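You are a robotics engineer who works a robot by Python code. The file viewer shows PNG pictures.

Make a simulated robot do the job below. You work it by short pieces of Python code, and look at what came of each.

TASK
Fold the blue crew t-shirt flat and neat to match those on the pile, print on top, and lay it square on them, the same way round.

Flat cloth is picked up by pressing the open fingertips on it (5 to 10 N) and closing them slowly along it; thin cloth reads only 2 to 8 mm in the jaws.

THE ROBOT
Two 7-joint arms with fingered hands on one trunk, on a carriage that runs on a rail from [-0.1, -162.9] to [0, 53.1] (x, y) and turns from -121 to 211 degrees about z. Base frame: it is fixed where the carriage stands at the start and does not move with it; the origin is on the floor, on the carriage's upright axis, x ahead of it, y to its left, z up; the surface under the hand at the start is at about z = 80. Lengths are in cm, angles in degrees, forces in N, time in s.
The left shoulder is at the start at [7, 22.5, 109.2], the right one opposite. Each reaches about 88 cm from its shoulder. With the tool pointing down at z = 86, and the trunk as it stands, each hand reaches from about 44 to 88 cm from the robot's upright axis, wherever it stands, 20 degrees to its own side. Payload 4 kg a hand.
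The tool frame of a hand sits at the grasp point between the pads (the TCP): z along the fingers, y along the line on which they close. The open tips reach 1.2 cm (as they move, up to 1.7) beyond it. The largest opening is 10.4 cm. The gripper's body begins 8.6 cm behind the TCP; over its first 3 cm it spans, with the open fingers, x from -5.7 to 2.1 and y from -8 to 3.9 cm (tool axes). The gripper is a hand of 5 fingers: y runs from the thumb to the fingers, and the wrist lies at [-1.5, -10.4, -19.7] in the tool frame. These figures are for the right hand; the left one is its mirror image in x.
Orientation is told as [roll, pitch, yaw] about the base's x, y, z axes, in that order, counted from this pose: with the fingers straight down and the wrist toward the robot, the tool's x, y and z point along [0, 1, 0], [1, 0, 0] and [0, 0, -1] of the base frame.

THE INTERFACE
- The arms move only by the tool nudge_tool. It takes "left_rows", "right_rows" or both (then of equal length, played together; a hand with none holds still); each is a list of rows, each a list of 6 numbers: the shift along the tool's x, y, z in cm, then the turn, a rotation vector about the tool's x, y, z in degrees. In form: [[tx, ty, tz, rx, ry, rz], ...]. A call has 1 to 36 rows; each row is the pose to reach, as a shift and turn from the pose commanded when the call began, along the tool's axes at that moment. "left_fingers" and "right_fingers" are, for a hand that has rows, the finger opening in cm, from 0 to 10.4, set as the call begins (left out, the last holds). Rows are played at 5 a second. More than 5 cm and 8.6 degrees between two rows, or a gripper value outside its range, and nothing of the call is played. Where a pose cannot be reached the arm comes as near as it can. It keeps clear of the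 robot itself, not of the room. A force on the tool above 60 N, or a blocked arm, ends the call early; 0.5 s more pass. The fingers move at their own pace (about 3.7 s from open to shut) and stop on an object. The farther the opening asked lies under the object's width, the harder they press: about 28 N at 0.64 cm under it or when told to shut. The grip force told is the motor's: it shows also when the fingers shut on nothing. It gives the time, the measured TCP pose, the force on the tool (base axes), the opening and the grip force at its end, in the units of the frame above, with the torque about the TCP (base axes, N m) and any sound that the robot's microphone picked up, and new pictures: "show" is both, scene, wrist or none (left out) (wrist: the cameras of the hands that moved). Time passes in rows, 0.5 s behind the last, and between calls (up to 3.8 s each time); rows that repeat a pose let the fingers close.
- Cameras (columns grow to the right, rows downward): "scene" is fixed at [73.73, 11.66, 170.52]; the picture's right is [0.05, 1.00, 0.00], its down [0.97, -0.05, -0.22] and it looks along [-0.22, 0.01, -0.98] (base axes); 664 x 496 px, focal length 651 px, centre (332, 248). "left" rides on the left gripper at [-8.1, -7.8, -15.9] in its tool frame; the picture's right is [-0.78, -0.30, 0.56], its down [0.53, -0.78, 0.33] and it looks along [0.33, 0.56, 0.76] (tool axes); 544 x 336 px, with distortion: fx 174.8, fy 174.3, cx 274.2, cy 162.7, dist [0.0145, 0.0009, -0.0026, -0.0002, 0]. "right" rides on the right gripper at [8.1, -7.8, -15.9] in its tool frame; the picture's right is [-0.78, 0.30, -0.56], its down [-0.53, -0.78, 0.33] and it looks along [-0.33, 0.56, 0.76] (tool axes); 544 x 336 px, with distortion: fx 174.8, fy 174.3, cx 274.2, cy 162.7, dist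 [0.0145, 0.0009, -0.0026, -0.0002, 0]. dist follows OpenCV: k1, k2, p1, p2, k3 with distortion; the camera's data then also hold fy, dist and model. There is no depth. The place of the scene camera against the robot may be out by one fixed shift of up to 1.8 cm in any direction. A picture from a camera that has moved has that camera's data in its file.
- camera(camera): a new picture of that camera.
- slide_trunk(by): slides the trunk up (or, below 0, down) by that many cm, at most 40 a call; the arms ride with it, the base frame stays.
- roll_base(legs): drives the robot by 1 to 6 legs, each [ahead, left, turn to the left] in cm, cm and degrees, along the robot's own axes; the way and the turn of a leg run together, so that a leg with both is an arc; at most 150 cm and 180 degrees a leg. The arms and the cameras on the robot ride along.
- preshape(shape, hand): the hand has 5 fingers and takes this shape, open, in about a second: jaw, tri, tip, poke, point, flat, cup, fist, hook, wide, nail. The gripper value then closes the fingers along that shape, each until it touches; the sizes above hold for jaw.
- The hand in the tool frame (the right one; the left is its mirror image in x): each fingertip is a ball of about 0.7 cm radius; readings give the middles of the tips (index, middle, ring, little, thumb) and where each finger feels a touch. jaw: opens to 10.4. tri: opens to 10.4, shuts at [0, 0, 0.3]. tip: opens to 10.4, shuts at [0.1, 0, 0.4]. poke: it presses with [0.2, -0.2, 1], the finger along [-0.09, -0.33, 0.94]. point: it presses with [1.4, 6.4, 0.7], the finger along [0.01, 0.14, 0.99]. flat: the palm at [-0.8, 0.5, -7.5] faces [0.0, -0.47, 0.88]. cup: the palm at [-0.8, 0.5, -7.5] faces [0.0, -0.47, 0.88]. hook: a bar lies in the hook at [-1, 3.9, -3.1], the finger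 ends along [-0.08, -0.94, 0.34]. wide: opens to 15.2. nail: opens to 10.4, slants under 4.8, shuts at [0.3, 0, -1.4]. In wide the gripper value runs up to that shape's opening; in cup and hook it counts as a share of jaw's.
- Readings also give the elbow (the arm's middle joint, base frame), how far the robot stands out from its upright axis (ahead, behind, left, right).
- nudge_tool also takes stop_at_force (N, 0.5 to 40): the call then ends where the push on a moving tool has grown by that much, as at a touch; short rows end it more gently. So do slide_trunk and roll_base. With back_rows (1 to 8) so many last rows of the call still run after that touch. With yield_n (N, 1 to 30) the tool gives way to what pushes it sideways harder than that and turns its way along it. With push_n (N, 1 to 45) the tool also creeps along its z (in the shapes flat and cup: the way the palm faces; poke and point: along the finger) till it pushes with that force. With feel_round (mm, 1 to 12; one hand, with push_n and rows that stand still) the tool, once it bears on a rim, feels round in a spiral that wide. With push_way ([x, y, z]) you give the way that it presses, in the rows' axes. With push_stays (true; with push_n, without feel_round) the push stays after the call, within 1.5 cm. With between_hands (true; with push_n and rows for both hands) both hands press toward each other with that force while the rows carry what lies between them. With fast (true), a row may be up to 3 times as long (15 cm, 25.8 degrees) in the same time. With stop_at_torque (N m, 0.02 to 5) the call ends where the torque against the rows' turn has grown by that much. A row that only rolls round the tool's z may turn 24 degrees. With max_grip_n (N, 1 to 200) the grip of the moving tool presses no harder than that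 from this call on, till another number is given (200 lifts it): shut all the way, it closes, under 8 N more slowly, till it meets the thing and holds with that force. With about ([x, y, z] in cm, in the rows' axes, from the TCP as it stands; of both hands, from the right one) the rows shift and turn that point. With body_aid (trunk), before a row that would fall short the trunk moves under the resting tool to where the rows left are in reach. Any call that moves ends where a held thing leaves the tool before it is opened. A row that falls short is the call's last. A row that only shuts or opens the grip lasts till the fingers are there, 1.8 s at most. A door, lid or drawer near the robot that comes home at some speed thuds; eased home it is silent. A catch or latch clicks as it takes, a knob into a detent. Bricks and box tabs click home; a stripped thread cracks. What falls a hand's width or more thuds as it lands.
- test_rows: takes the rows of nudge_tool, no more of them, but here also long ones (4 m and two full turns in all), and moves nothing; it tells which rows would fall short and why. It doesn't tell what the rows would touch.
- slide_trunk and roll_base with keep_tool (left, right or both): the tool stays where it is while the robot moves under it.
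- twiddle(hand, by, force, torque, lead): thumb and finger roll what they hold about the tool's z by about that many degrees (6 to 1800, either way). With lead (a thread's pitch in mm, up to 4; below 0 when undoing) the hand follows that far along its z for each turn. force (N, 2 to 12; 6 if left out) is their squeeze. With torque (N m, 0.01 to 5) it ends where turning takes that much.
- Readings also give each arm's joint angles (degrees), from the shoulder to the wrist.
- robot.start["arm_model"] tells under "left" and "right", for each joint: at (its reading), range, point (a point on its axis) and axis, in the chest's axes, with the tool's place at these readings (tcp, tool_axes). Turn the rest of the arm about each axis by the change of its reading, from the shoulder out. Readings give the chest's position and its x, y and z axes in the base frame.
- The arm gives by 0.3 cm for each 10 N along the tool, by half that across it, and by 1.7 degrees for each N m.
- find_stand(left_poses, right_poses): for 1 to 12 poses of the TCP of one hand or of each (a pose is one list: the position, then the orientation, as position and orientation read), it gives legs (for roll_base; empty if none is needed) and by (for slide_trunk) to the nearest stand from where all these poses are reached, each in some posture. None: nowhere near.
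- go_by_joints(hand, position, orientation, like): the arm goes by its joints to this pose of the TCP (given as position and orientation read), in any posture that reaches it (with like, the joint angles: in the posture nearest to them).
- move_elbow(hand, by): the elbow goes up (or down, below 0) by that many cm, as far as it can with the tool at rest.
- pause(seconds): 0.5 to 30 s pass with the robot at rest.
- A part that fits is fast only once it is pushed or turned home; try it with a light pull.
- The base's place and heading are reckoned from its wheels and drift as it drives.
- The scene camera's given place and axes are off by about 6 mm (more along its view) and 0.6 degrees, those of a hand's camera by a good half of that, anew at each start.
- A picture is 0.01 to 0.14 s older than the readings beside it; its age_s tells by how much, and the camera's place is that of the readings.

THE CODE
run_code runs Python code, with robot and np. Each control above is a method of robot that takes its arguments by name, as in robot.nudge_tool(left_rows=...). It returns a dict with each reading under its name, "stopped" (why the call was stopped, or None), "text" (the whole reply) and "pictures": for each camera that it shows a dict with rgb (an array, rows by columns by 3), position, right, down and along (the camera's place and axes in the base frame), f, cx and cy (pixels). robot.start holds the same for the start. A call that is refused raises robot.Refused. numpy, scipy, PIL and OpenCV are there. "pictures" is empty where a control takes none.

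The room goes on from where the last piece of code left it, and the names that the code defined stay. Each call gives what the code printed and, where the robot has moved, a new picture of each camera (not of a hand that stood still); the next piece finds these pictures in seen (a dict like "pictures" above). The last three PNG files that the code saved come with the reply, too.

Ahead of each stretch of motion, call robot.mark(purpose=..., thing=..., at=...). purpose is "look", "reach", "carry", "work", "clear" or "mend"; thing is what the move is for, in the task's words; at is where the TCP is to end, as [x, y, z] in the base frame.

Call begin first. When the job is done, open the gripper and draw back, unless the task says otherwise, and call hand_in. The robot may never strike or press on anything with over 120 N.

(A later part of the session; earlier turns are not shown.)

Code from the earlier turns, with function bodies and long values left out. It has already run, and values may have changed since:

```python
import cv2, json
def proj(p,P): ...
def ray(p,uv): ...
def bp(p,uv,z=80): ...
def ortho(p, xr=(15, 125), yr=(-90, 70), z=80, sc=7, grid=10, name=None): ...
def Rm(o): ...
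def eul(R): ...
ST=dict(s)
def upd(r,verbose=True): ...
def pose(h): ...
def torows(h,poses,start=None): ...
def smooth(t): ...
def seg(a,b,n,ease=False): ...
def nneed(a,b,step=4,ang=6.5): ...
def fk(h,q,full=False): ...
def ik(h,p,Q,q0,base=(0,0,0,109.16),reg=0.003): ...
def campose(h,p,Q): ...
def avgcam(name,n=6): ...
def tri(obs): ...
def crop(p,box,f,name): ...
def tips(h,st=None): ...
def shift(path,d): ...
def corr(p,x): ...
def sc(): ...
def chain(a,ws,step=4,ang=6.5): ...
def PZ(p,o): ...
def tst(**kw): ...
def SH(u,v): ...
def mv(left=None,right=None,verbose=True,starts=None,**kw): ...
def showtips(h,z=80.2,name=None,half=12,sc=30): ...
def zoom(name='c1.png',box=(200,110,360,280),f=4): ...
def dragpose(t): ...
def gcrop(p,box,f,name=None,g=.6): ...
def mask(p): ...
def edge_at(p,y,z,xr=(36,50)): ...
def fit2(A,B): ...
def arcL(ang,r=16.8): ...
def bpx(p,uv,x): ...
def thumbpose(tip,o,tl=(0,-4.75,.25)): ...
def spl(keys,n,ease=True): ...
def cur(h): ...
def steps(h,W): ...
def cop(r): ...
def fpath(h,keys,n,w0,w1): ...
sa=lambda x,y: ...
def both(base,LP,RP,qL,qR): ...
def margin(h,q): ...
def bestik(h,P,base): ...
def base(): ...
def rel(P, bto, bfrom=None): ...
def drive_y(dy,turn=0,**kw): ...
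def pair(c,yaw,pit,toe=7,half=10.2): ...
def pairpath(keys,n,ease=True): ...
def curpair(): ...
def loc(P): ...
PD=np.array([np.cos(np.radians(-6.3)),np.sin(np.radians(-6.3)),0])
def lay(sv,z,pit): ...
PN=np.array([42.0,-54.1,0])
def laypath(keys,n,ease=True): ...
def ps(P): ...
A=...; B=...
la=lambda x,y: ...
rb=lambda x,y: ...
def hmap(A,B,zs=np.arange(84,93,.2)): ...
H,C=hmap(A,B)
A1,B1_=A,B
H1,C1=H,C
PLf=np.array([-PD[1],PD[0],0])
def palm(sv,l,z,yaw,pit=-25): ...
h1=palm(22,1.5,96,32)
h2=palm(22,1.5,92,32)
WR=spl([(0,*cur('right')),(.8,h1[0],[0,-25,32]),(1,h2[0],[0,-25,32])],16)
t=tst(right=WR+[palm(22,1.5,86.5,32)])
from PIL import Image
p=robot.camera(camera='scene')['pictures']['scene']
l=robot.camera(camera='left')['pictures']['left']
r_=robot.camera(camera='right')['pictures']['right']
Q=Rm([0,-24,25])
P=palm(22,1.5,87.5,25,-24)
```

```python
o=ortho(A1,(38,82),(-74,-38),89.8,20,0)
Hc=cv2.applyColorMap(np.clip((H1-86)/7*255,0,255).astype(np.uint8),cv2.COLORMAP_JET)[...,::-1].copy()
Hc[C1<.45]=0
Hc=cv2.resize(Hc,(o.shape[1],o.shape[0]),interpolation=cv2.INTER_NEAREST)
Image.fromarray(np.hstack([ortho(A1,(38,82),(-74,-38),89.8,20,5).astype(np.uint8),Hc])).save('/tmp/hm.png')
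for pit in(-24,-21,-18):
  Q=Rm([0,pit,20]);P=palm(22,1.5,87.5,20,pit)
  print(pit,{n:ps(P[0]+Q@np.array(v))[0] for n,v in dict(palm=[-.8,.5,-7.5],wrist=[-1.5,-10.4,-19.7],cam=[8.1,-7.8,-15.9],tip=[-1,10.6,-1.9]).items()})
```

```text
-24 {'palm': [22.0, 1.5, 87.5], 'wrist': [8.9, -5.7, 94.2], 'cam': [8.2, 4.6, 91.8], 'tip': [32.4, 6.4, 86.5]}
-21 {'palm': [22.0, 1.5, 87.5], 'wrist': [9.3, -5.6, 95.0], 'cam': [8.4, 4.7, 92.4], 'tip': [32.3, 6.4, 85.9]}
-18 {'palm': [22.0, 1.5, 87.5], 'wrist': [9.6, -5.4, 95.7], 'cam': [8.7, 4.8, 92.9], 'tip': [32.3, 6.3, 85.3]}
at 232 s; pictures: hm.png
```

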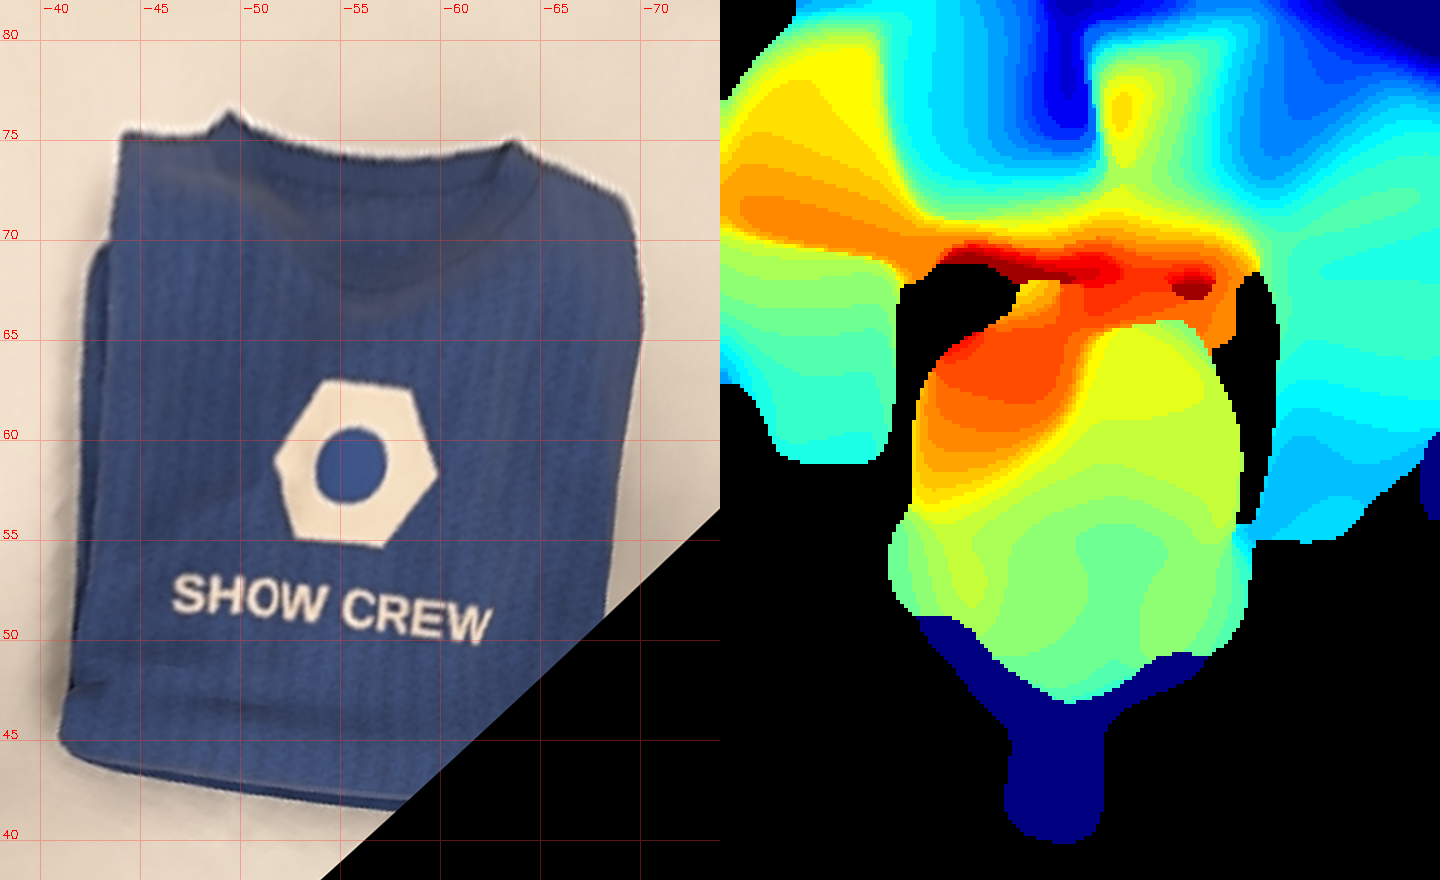

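```python
PAT=dict(sv=20,l=0.5,yaw=26,pit=-22)
def pp(z): return palm(PAT['sv'],PAT['l'],z,PAT['yaw'],PAT['pit'])
for z in (104,102,100,98):
    print(z,tst(right=seg(pose('right'),pp(z),12,True)))
W=seg(pose('right'),pp(107),11,True)
ok=tst(right=W);print(ok,steps('right',W))
if 'every row' in ok:
    robot.mark(purpose='reach',thing='blue crew t-shirt on the pile',at=[float(v) for v in pp(93)[0]])
    upd(robot.preshape(shape='flat',hand='right'),False)
    W=seg(pose('right'),pp(107),11,True)
    r=mv(right=W,show='wrist')
    print(ST['right_fingertips'],ST['right_width']);print(ps(np.array(tips('right'))))
```

```text
104 every row is in reach
102 every row is in reach
100 every row is in reach
98 every row is in reach
every row is in reach (np.float64(3.2), np.float64(4.4))
t 236.0 stopped None
  left [54.22, -35.98, 111.8] [-0.1, 0.3, -6.0] F [-0.1, 0.1, 0.2] w 7.89 g 0.1 q [19.8, 27.5, -22.9, 118.9, 16.6, -91.7, 32.4]
  right [63.56, -54.03, 99.84] [0.0, -21.9, 26.2] F [-0.3, 0.0, 0.0] w 0.0 g 0.0 q [60.2, 20.3, -97.8, 75.7, -1.3, -27.2, 80.5]
[[1.17, 9.3, -2.1], [-1.04, 10.58, -2.01], [-3.27, 9.86, -2.4], [-5.5, 7.26, -3.31], [4.03, 5.71, -4.72]] 0.0
[[27.4, 7.6, 105.3], [29.6, 6.4, 105.7], [30.1, 4.1, 105.7], [29.0, 0.8, 105.6], [22.2, 7.7, 106.3]]
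at 236 s; pictures: scene, right
```

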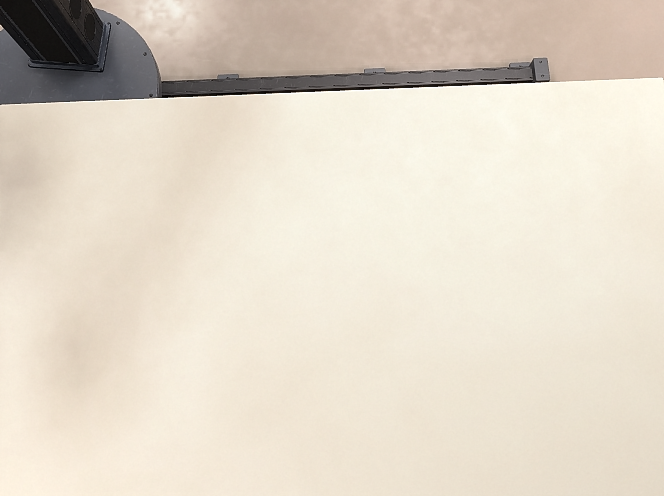

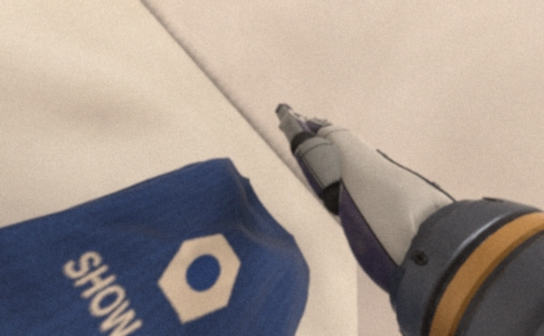

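```python
PAT['pit']=-26
robot.mark(purpose='work',thing='blue crew t-shirt: pat it flat',at=[float(v) for v in pp(88.5)[0]])
upd(robot.slide_trunk(by=-12),True)
W=seg(pose('right'),pp(87.6),8,True)
ok=tst(right=W);print(ok,steps('right',W))
if 'every row' in ok:
    r=mv(right=W,stop_at_force=14,show='wrist')
    print(ps(np.array(tips('right'))))
    print(r['text'])
    l=robot.camera(camera='left')['pictures']['left']
    Image.fromarray(l['rgb']).resize((1088,672),Image.LANCZOS).save('/tmp/now_left.png')
```

```text
t 238.1 stopped None
  left [54.2, -35.98, 99.86] [0.0, 0.2, -6.0] F [0.2, 0.1, -0.1] w 7.89 g 0.1 q [19.9, 27.4, -22.8, 119.0, 16.7, -91.9, 32.4]
  right [63.54, -54.06, 87.92] [0.0, -21.9, 26.1] F [0.0, 0.0, -0.2] w 0.0 g 0.0 q [60.6, 20.4, -98.2, 75.9, -1.3, -27.4, 81.0]
every row is in reach (np.float64(1.1), np.float64(0.6))
t 241.6 stopped None
  left [54.14, -35.98, 99.83] [0.0, 0.2, -6.0] F [-0.1, 0.3, -0.2] w 7.89 g 0.1 q [19.8, 27.4, -22.8, 118.9, 16.6, -91.8, 32.4]
  right [64.13, -53.78, 80.85] [0.4, -26.2, 26.0] F [-0.2, -1.1, 5.8] w 9.6 g 0.1 q [44.5, 14.2, -82.1, 59.5, -25.8, -15.8, 86.0]
[[27.6, 7.7, 88.1], [29.8, 6.5, 87.3], [30.3, 4.1, 87.3], [29.3, 0.9, 87.2], [22.3, 7.8, 87.7]]
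time_s: 241.6
left_position: [54.14, -35.98, 99.83]
left_orientation: [0.0, 0.2, -6.0]
left_ft_force: [-0.1, 0.3, -0.2]
left_moment: [-0.06, -0.03, -0.01]
left_width: 7.89
left_finger_force: 0.1
left_shape: jaw
left_fingertips: [[-0.61, 4.68, 0.38], [1.09, 4.7, 0.41], [2.8, 4.88, 0.04], [4.26, 4.64, -1.43], [0.02, -4.81, 0.3]]
left_joint angles: [19.8, 27.4, -22.8, 118.9, 16.6, -91.8, 32.4]
left_elbow: [23.5, -14.5, 103.9]
right_position: [64.13, -53.78, 80.85]
right_orientation: [0.4, -26.2, 26.0]
right_ft_force: [-0.2, -1.1, 5.8]
right_moment: [0.17, 0.01, 0.02]
right_width: 9.6
right_finger_force: 0.1
right_shape: flat
right_fingertips: [[1.2, 9.85, -3.24], [-1.04, 10.58, -2.01], [-3.27, 9.86, -2.4], [-5.48, 7.42, -3.41], [4.15, 5.73, -4.82]]
right_joint angles: [44.5, 14.2, -82.1, 59.5, -25.8, -15.8, 86.0]
right_elbow: [26.9, -81.8, 108.3]
right joints allow a turn about the tool's z of: [90.0, -80.0]
trunk travel left (down, up): [-81.5, 12.5]
robot x, y, heading: [0.09, -49.44, -6.9]
stands out: [74.0, 28.0, 125.0, 136.0]
chest position: [-0.11, -49.39, 131.99]
chest axes: [[0.9927, -0.1206, 0.0009], [0.1206, 0.9927, 0.0001], [-0.0009, 0.0, 1.0]]
at 242 s; pictures: scene, right, left, now_left.png
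```

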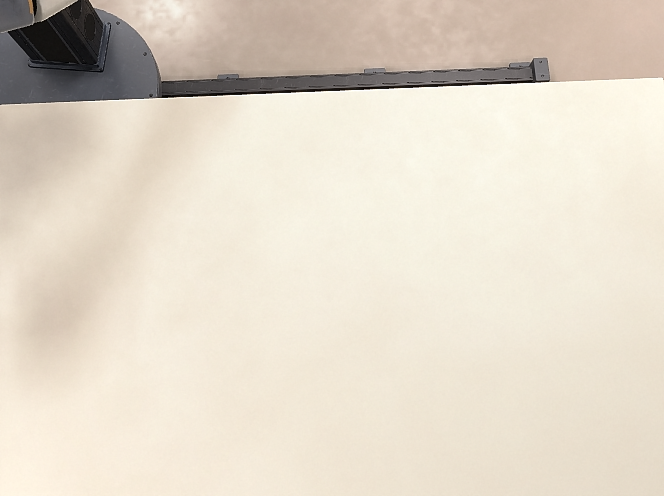

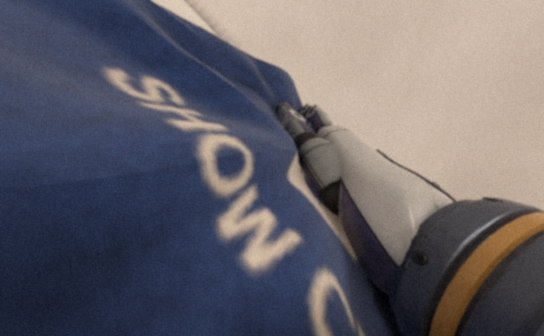

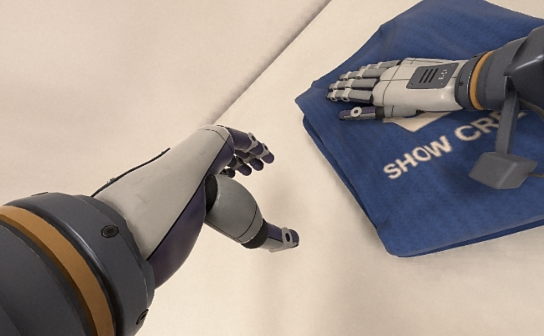

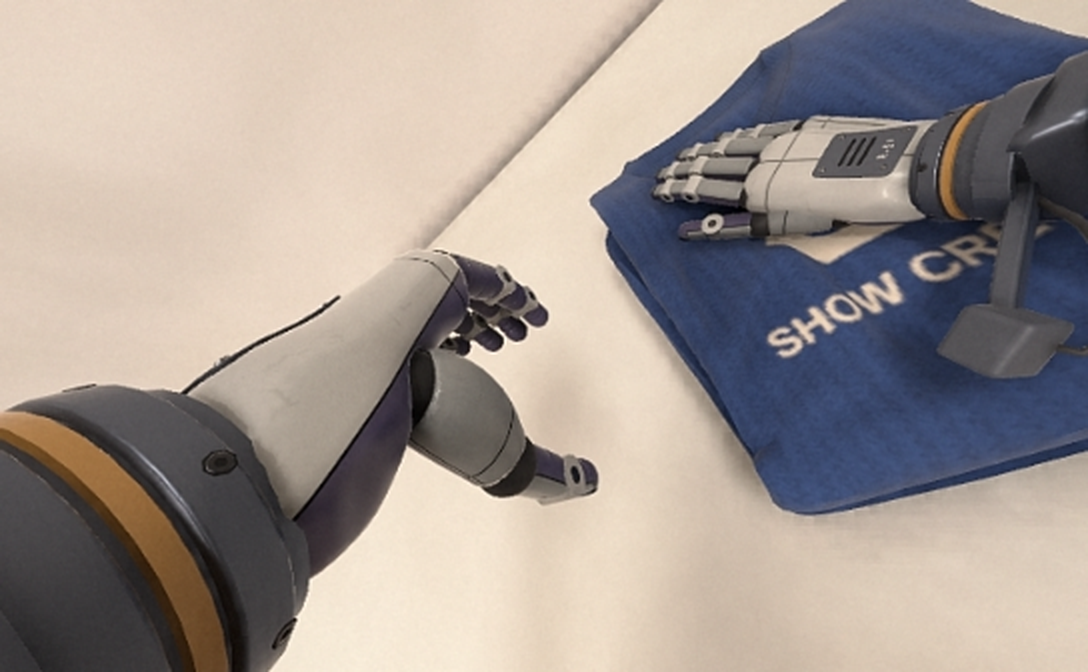

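```python
robot.mark(purpose='clear',thing='blue crew t-shirt',at=[float(v) for v in pp(99.6)[0]])
upd(robot.slide_trunk(by=12),True)
A2=avgcam('left',6);R2=avgcam('right',6)
Image.fromarray(np.hstack([ortho(A1,(38,82),(-74,-38),89.8,18,5).astype(np.uint8),ortho(A2,(38,82),(-74,-38),89.8,18,5).astype(np.uint8)])).save('/tmp/cmp.png')
Image.fromarray(R2['rgb'].astype(np.uint8)).resize((1088,672),Image.LANCZOS).save('/tmp/now_right.png')
Image.fromarray(A2['rgb'].astype(np.uint8)).resize((1088,672),Image.LANCZOS).save('/tmp/now_left.png')
```

```text
t 244.1 stopped None
  left [54.23, -35.96, 111.73] [0.0, 0.3, -6.0] F [-0.1, -0.1, -0.1] w 7.89 g 0.0 q [19.8, 27.4, -22.8, 118.9, 16.6, -91.8, 32.4]
  right [64.19, -53.78, 92.51] [0.2, -25.9, 26.1] F [-0.2, -0.5, -0.3] w 9.6 g 0.0 q [44.9, 14.0, -83.1, 59.0, -26.8, -15.9, 87.7]
at 244 s; pictures: scene, right, left, cmp.png, now_right.png, now_left.png
```

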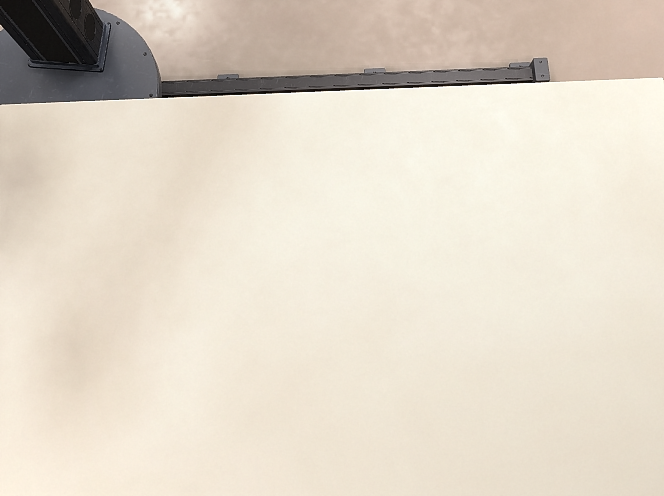

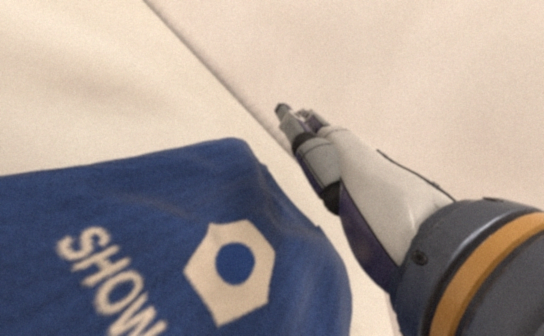

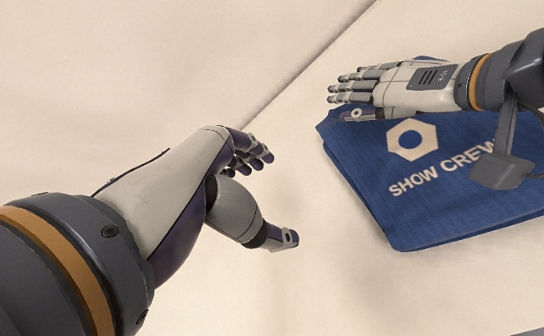

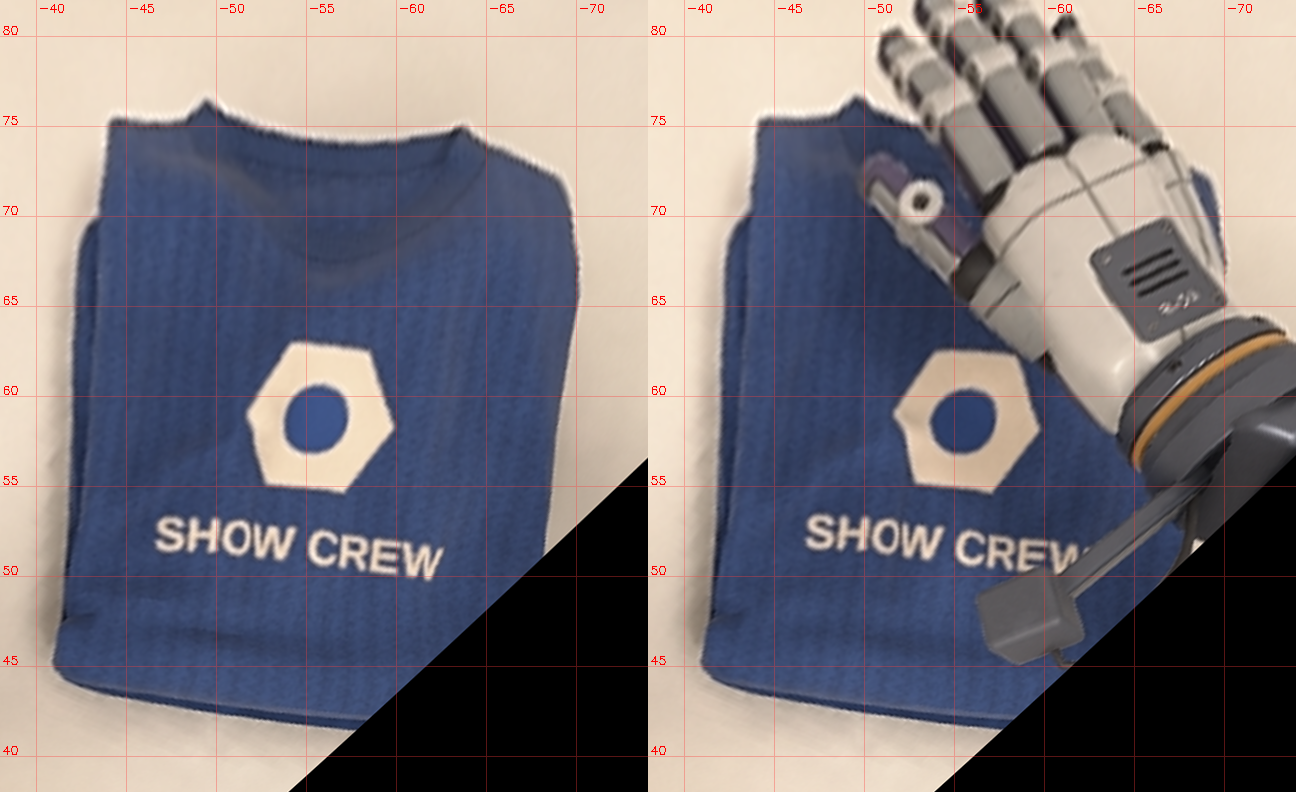

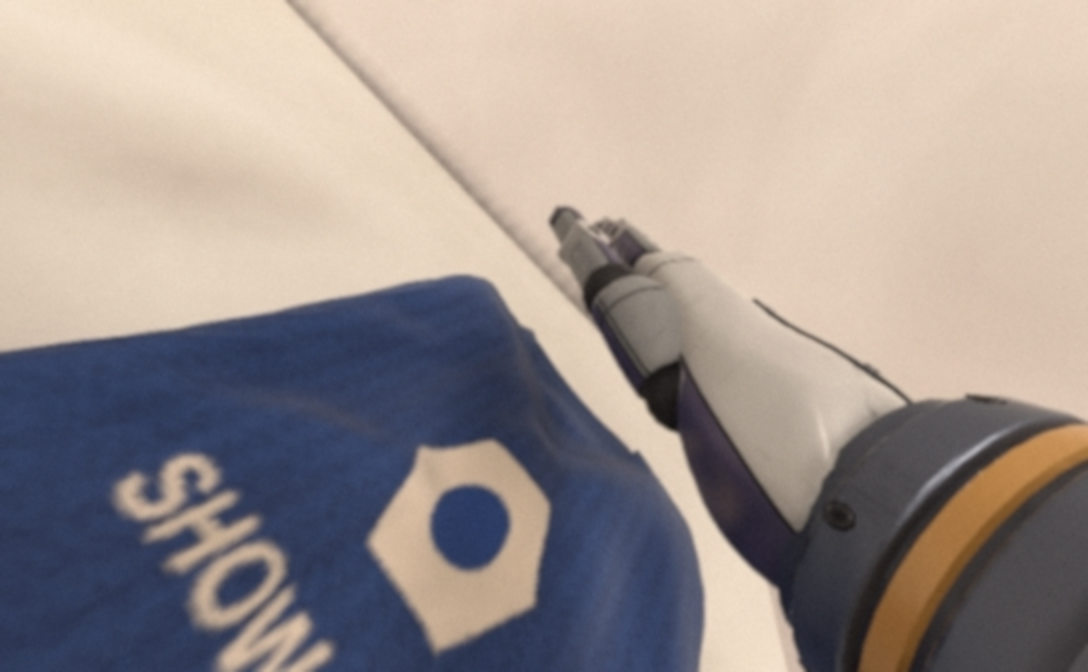

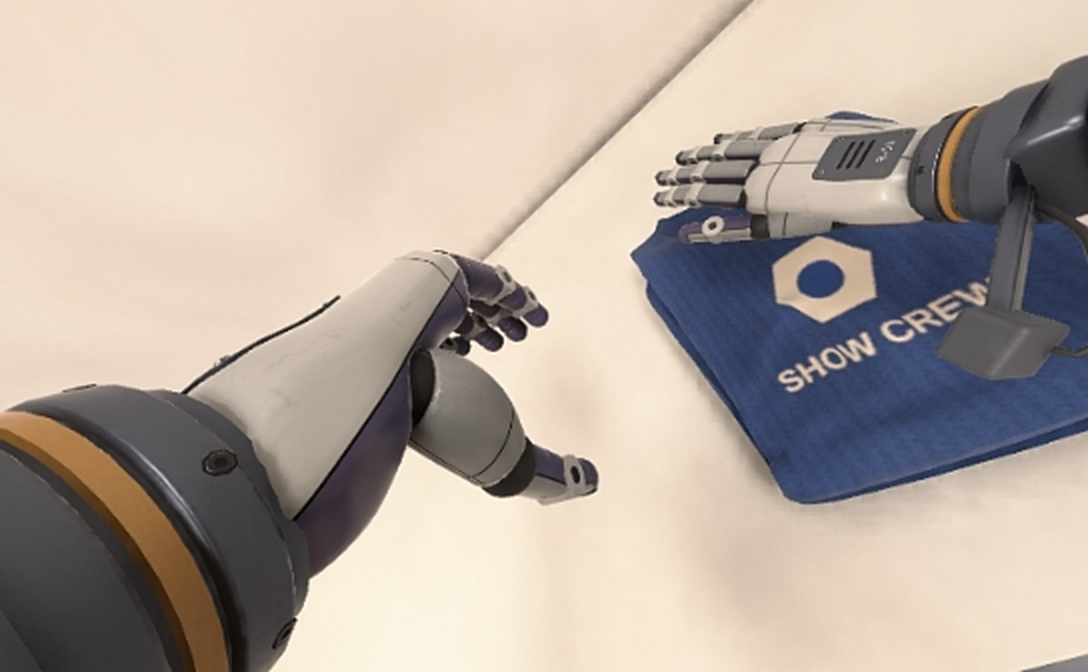

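```python
p0=pose('right')[0]
W=spl([(0,p0,[0.2,-25.9,26.1]),(.4,[60,-60,103],[0,-17,15]),(1,[50,-76.1,111.9],[0,0,-6])],13)
ok=tst(right=W);print(ok,steps('right',W))
if 'every row' in ok:
    robot.mark(purpose='clear',thing='blue crew t-shirt',at=[50,-76.1,111.9])
    mv(right=W)
    A3=avgcam('left',8);B3=avgcam('right',8)
    H3,C3=hmap(A3,B3)
    def col(H,C):
        Hc=cv2.applyColorMap(np.clip((H-86)/7*255,0,255).astype(np.uint8),cv2.COLORMAP_JET)[...,::-1].copy();Hc[C<.45]=0
        return cv2.resize(Hc,(432,528),interpolation=cv2.INTER_NEAREST)
    o=lambda p:ortho(p,(38,82),(-74,-38),89.8,12,5).astype(np.uint8)
    Image.fromarray(np.vstack([np.hstack([o(A1),o(B1_),col(H1,C1)]),np.hstack([o(A3),o(B3),col(H3,C3)])])).save('/tmp/cmp.png')
    for x in (72,69,66,63,60,55,50):
        i=int((82-x)*5);print(x,[(round(float(H1[i,int((-38-y)*5)]),1),round(float(H3[i,int((-38-y)*5)]),1)) for y in(-44,-50,-53,-56,-60,-64,-68)])
```

```text
every row is in reach (np.float64(3.1), np.float64(3.9))
t 247.1 stopped None
  left [54.2, -36.0, 111.8] [-0.1, 0.3, -6.0] F [0.0, 0.1, -0.1] w 7.89 g 0.1 q [19.7, 27.4, -22.8, 118.9, 16.6, -91.7, 32.4]
  right [49.84, -76.11, 112.0] [0.2, -0.2, -5.7] F [-0.5, 0.1, -0.4] w 9.6 g 0.1 q [72.7, 56.1, -92.5, 118.2, 37.2, -65.4, 73.9]
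72 [(91.0, 90.8), (89.2, 89.8), (89.4, 89.4), (89.8, 89.4), (90.0, 90.0), (88.8, 89.0), (89.0, 89.0)]
69 [(89.8, 89.8), (92.8, 92.0), (92.4, 91.8), (92.2, 92.4), (91.6, 91.8), (91.0, 90.8), (89.0, 88.8)]
66 [(89.4, 89.4), (92.6, 92.0), (91.4, 90.6), (91.6, 91.2), (89.8, 89.2), (91.2, 84.6), (89.0, 88.8)]
63 [(89.0, 89.2), (91.6, 90.2), (91.6, 90.4), (90.6, 90.4), (90.2, 90.0), (84.0, 84.0), (88.6, 88.6)]
60 [(88.8, 89.0), (91.2, 90.2), (91.0, 90.0), (90.0, 89.8), (90.0, 89.8), (89.8, 89.6), (88.4, 88.2)]
55 [(92.8, 92.8), (90.0, 90.0), (89.6, 89.8), (89.4, 89.4), (89.4, 89.4), (88.6, 88.6), (88.4, 88.4)]
50 [(92.8, 92.8), (84.4, 84.6), (89.6, 89.4), (89.4, 89.4), (89.6, 89.6), (89.2, 89.2), (92.4, 92.4)]
at 247 s; pictures: scene, right, cmp.png
```

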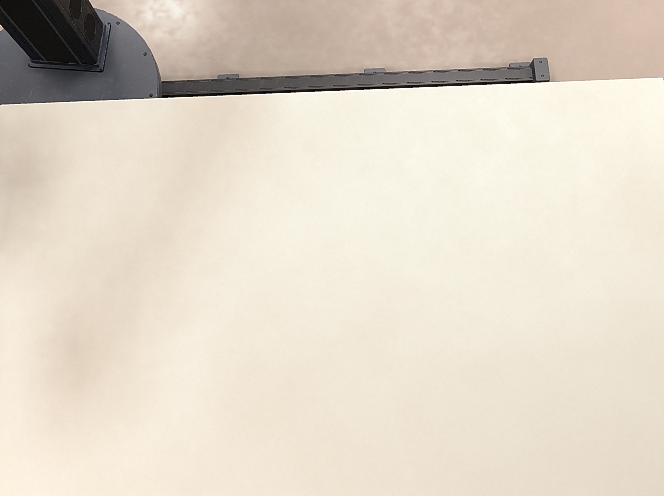

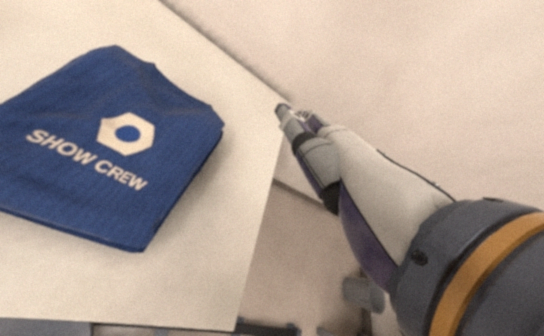

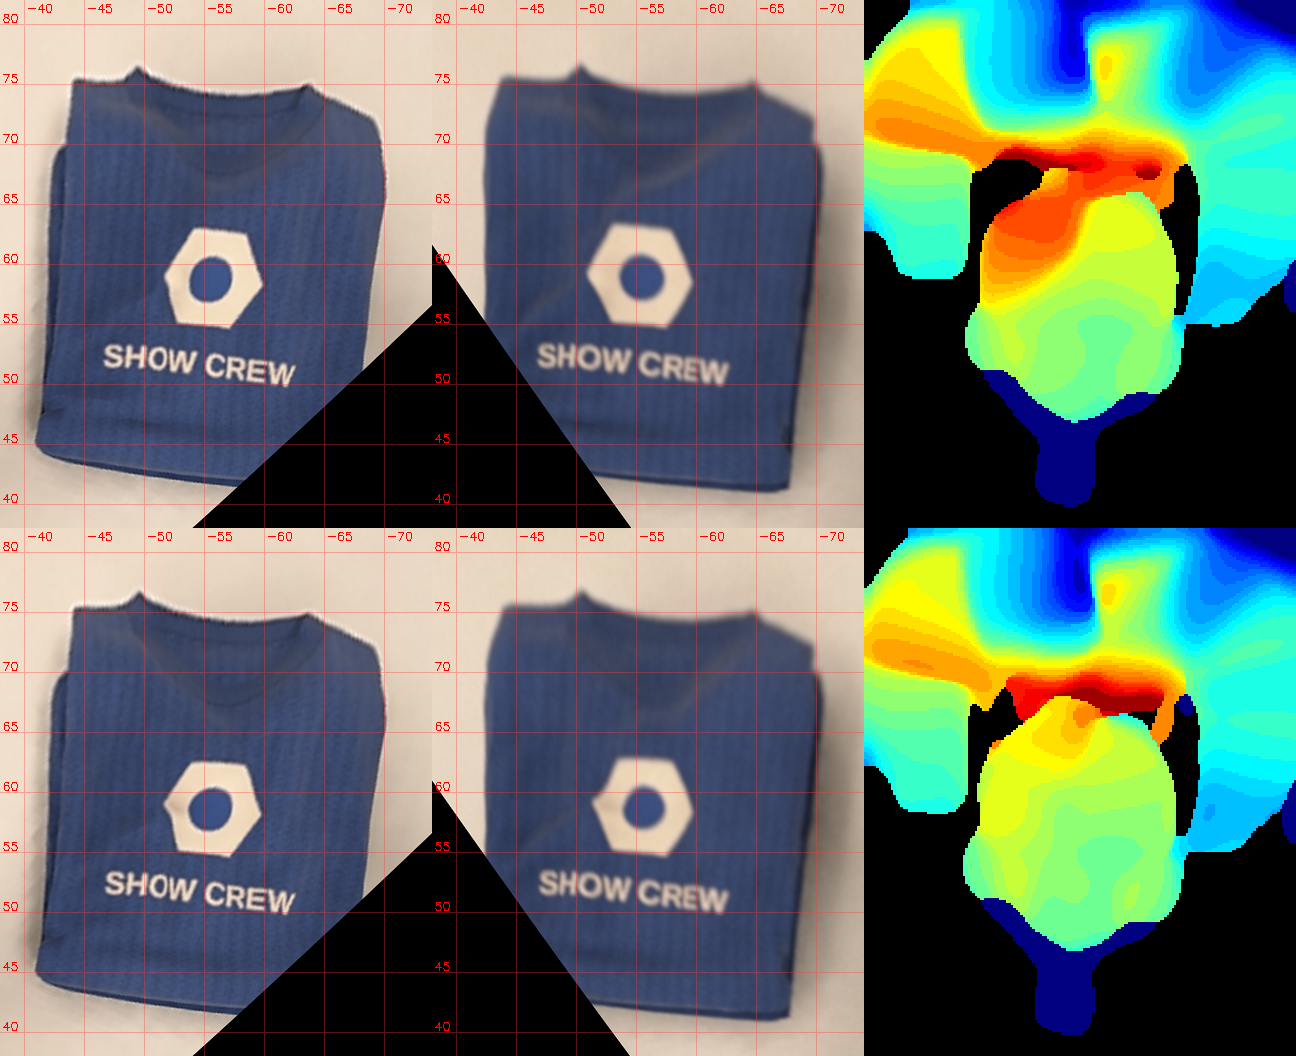

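```python
A4=avgcam('left',24);B4=avgcam('right',40)
def enh(p,z):
    o=ortho(p,(54,80),(-73,-40),z,20,0).astype(np.float32)
    g=np.log(o.mean(-1)+5);m=(o[...,2]>o[...,0]*1.15).astype(np.float32)
    b=cv2.GaussianBlur(g*m,(0,0),25)/(cv2.GaussianBlur(m,(0,0),25)+1e-6)
    e=np.clip(128+(cv2.GaussianBlur(g,(0,0),1.5)-b)*900,0,255).astype(np.uint8)
    e=cv2.cvtColor(e,cv2.COLOR_GRAY2RGB)
    for x in range(55,80,5):cv2.line(e,(0,(80-x)*20),(660,(80-x)*20),(255,80,80),1)
    for y in range(-70,-40,5):cv2.line(e,((-40-y)*20,0),((-40-y)*20,520),(255,80,80),1)
    return e
Image.fromarray(np.vstack([np.hstack([enh(A4,z),enh(B4,z)]) for z in(90,92)])).save('/tmp/enh.png')
Image.fromarray(np.hstack([cv2.resize(A4['rgb'][40:270,300:544].astype(np.uint8),None,fx=3,fy=3,interpolation=cv2.INTER_CUBIC),cv2.resize(B4['rgb'][30:260,0:244].astype(np.uint8),None,fx=3,fy=3,interpolation=cv2.INTER_CUBIC)])).save('/tmp/raw.png')
```

```text
at 247 s; pictures: enh.png, raw.png
```

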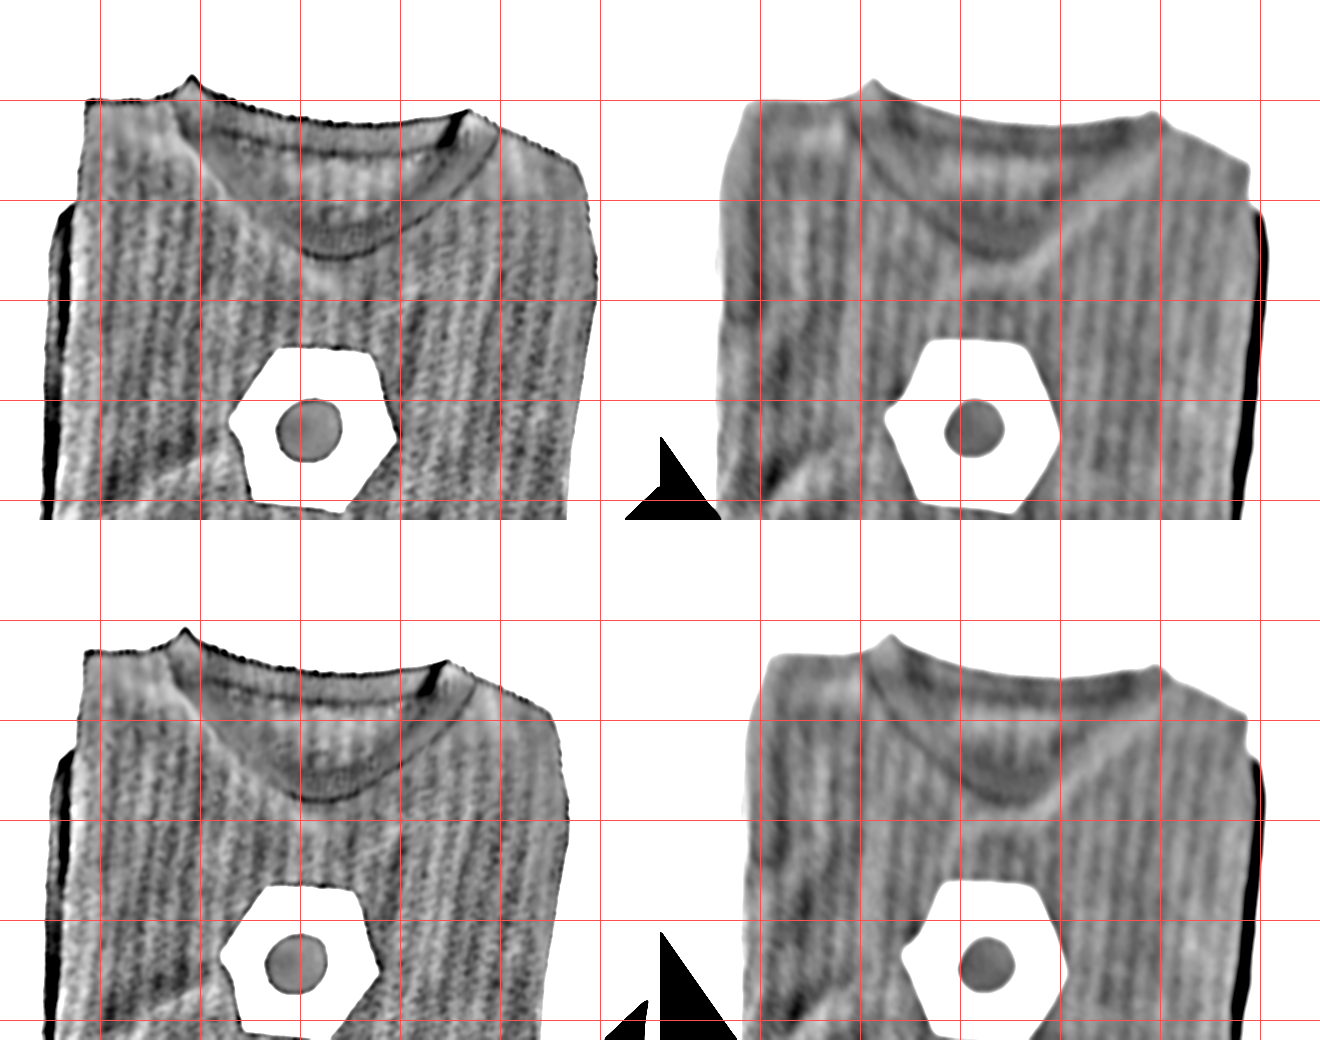

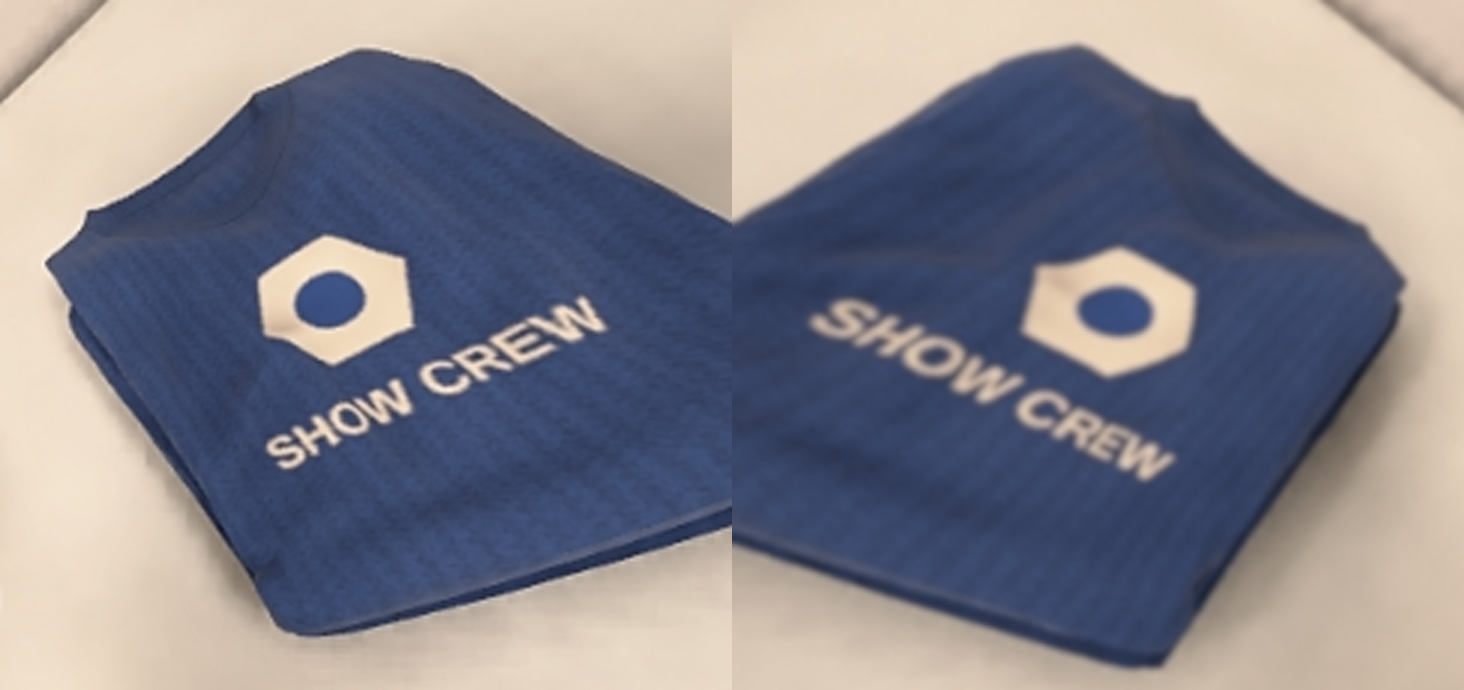

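Request:
hand_in()

```text
Handed in.
```

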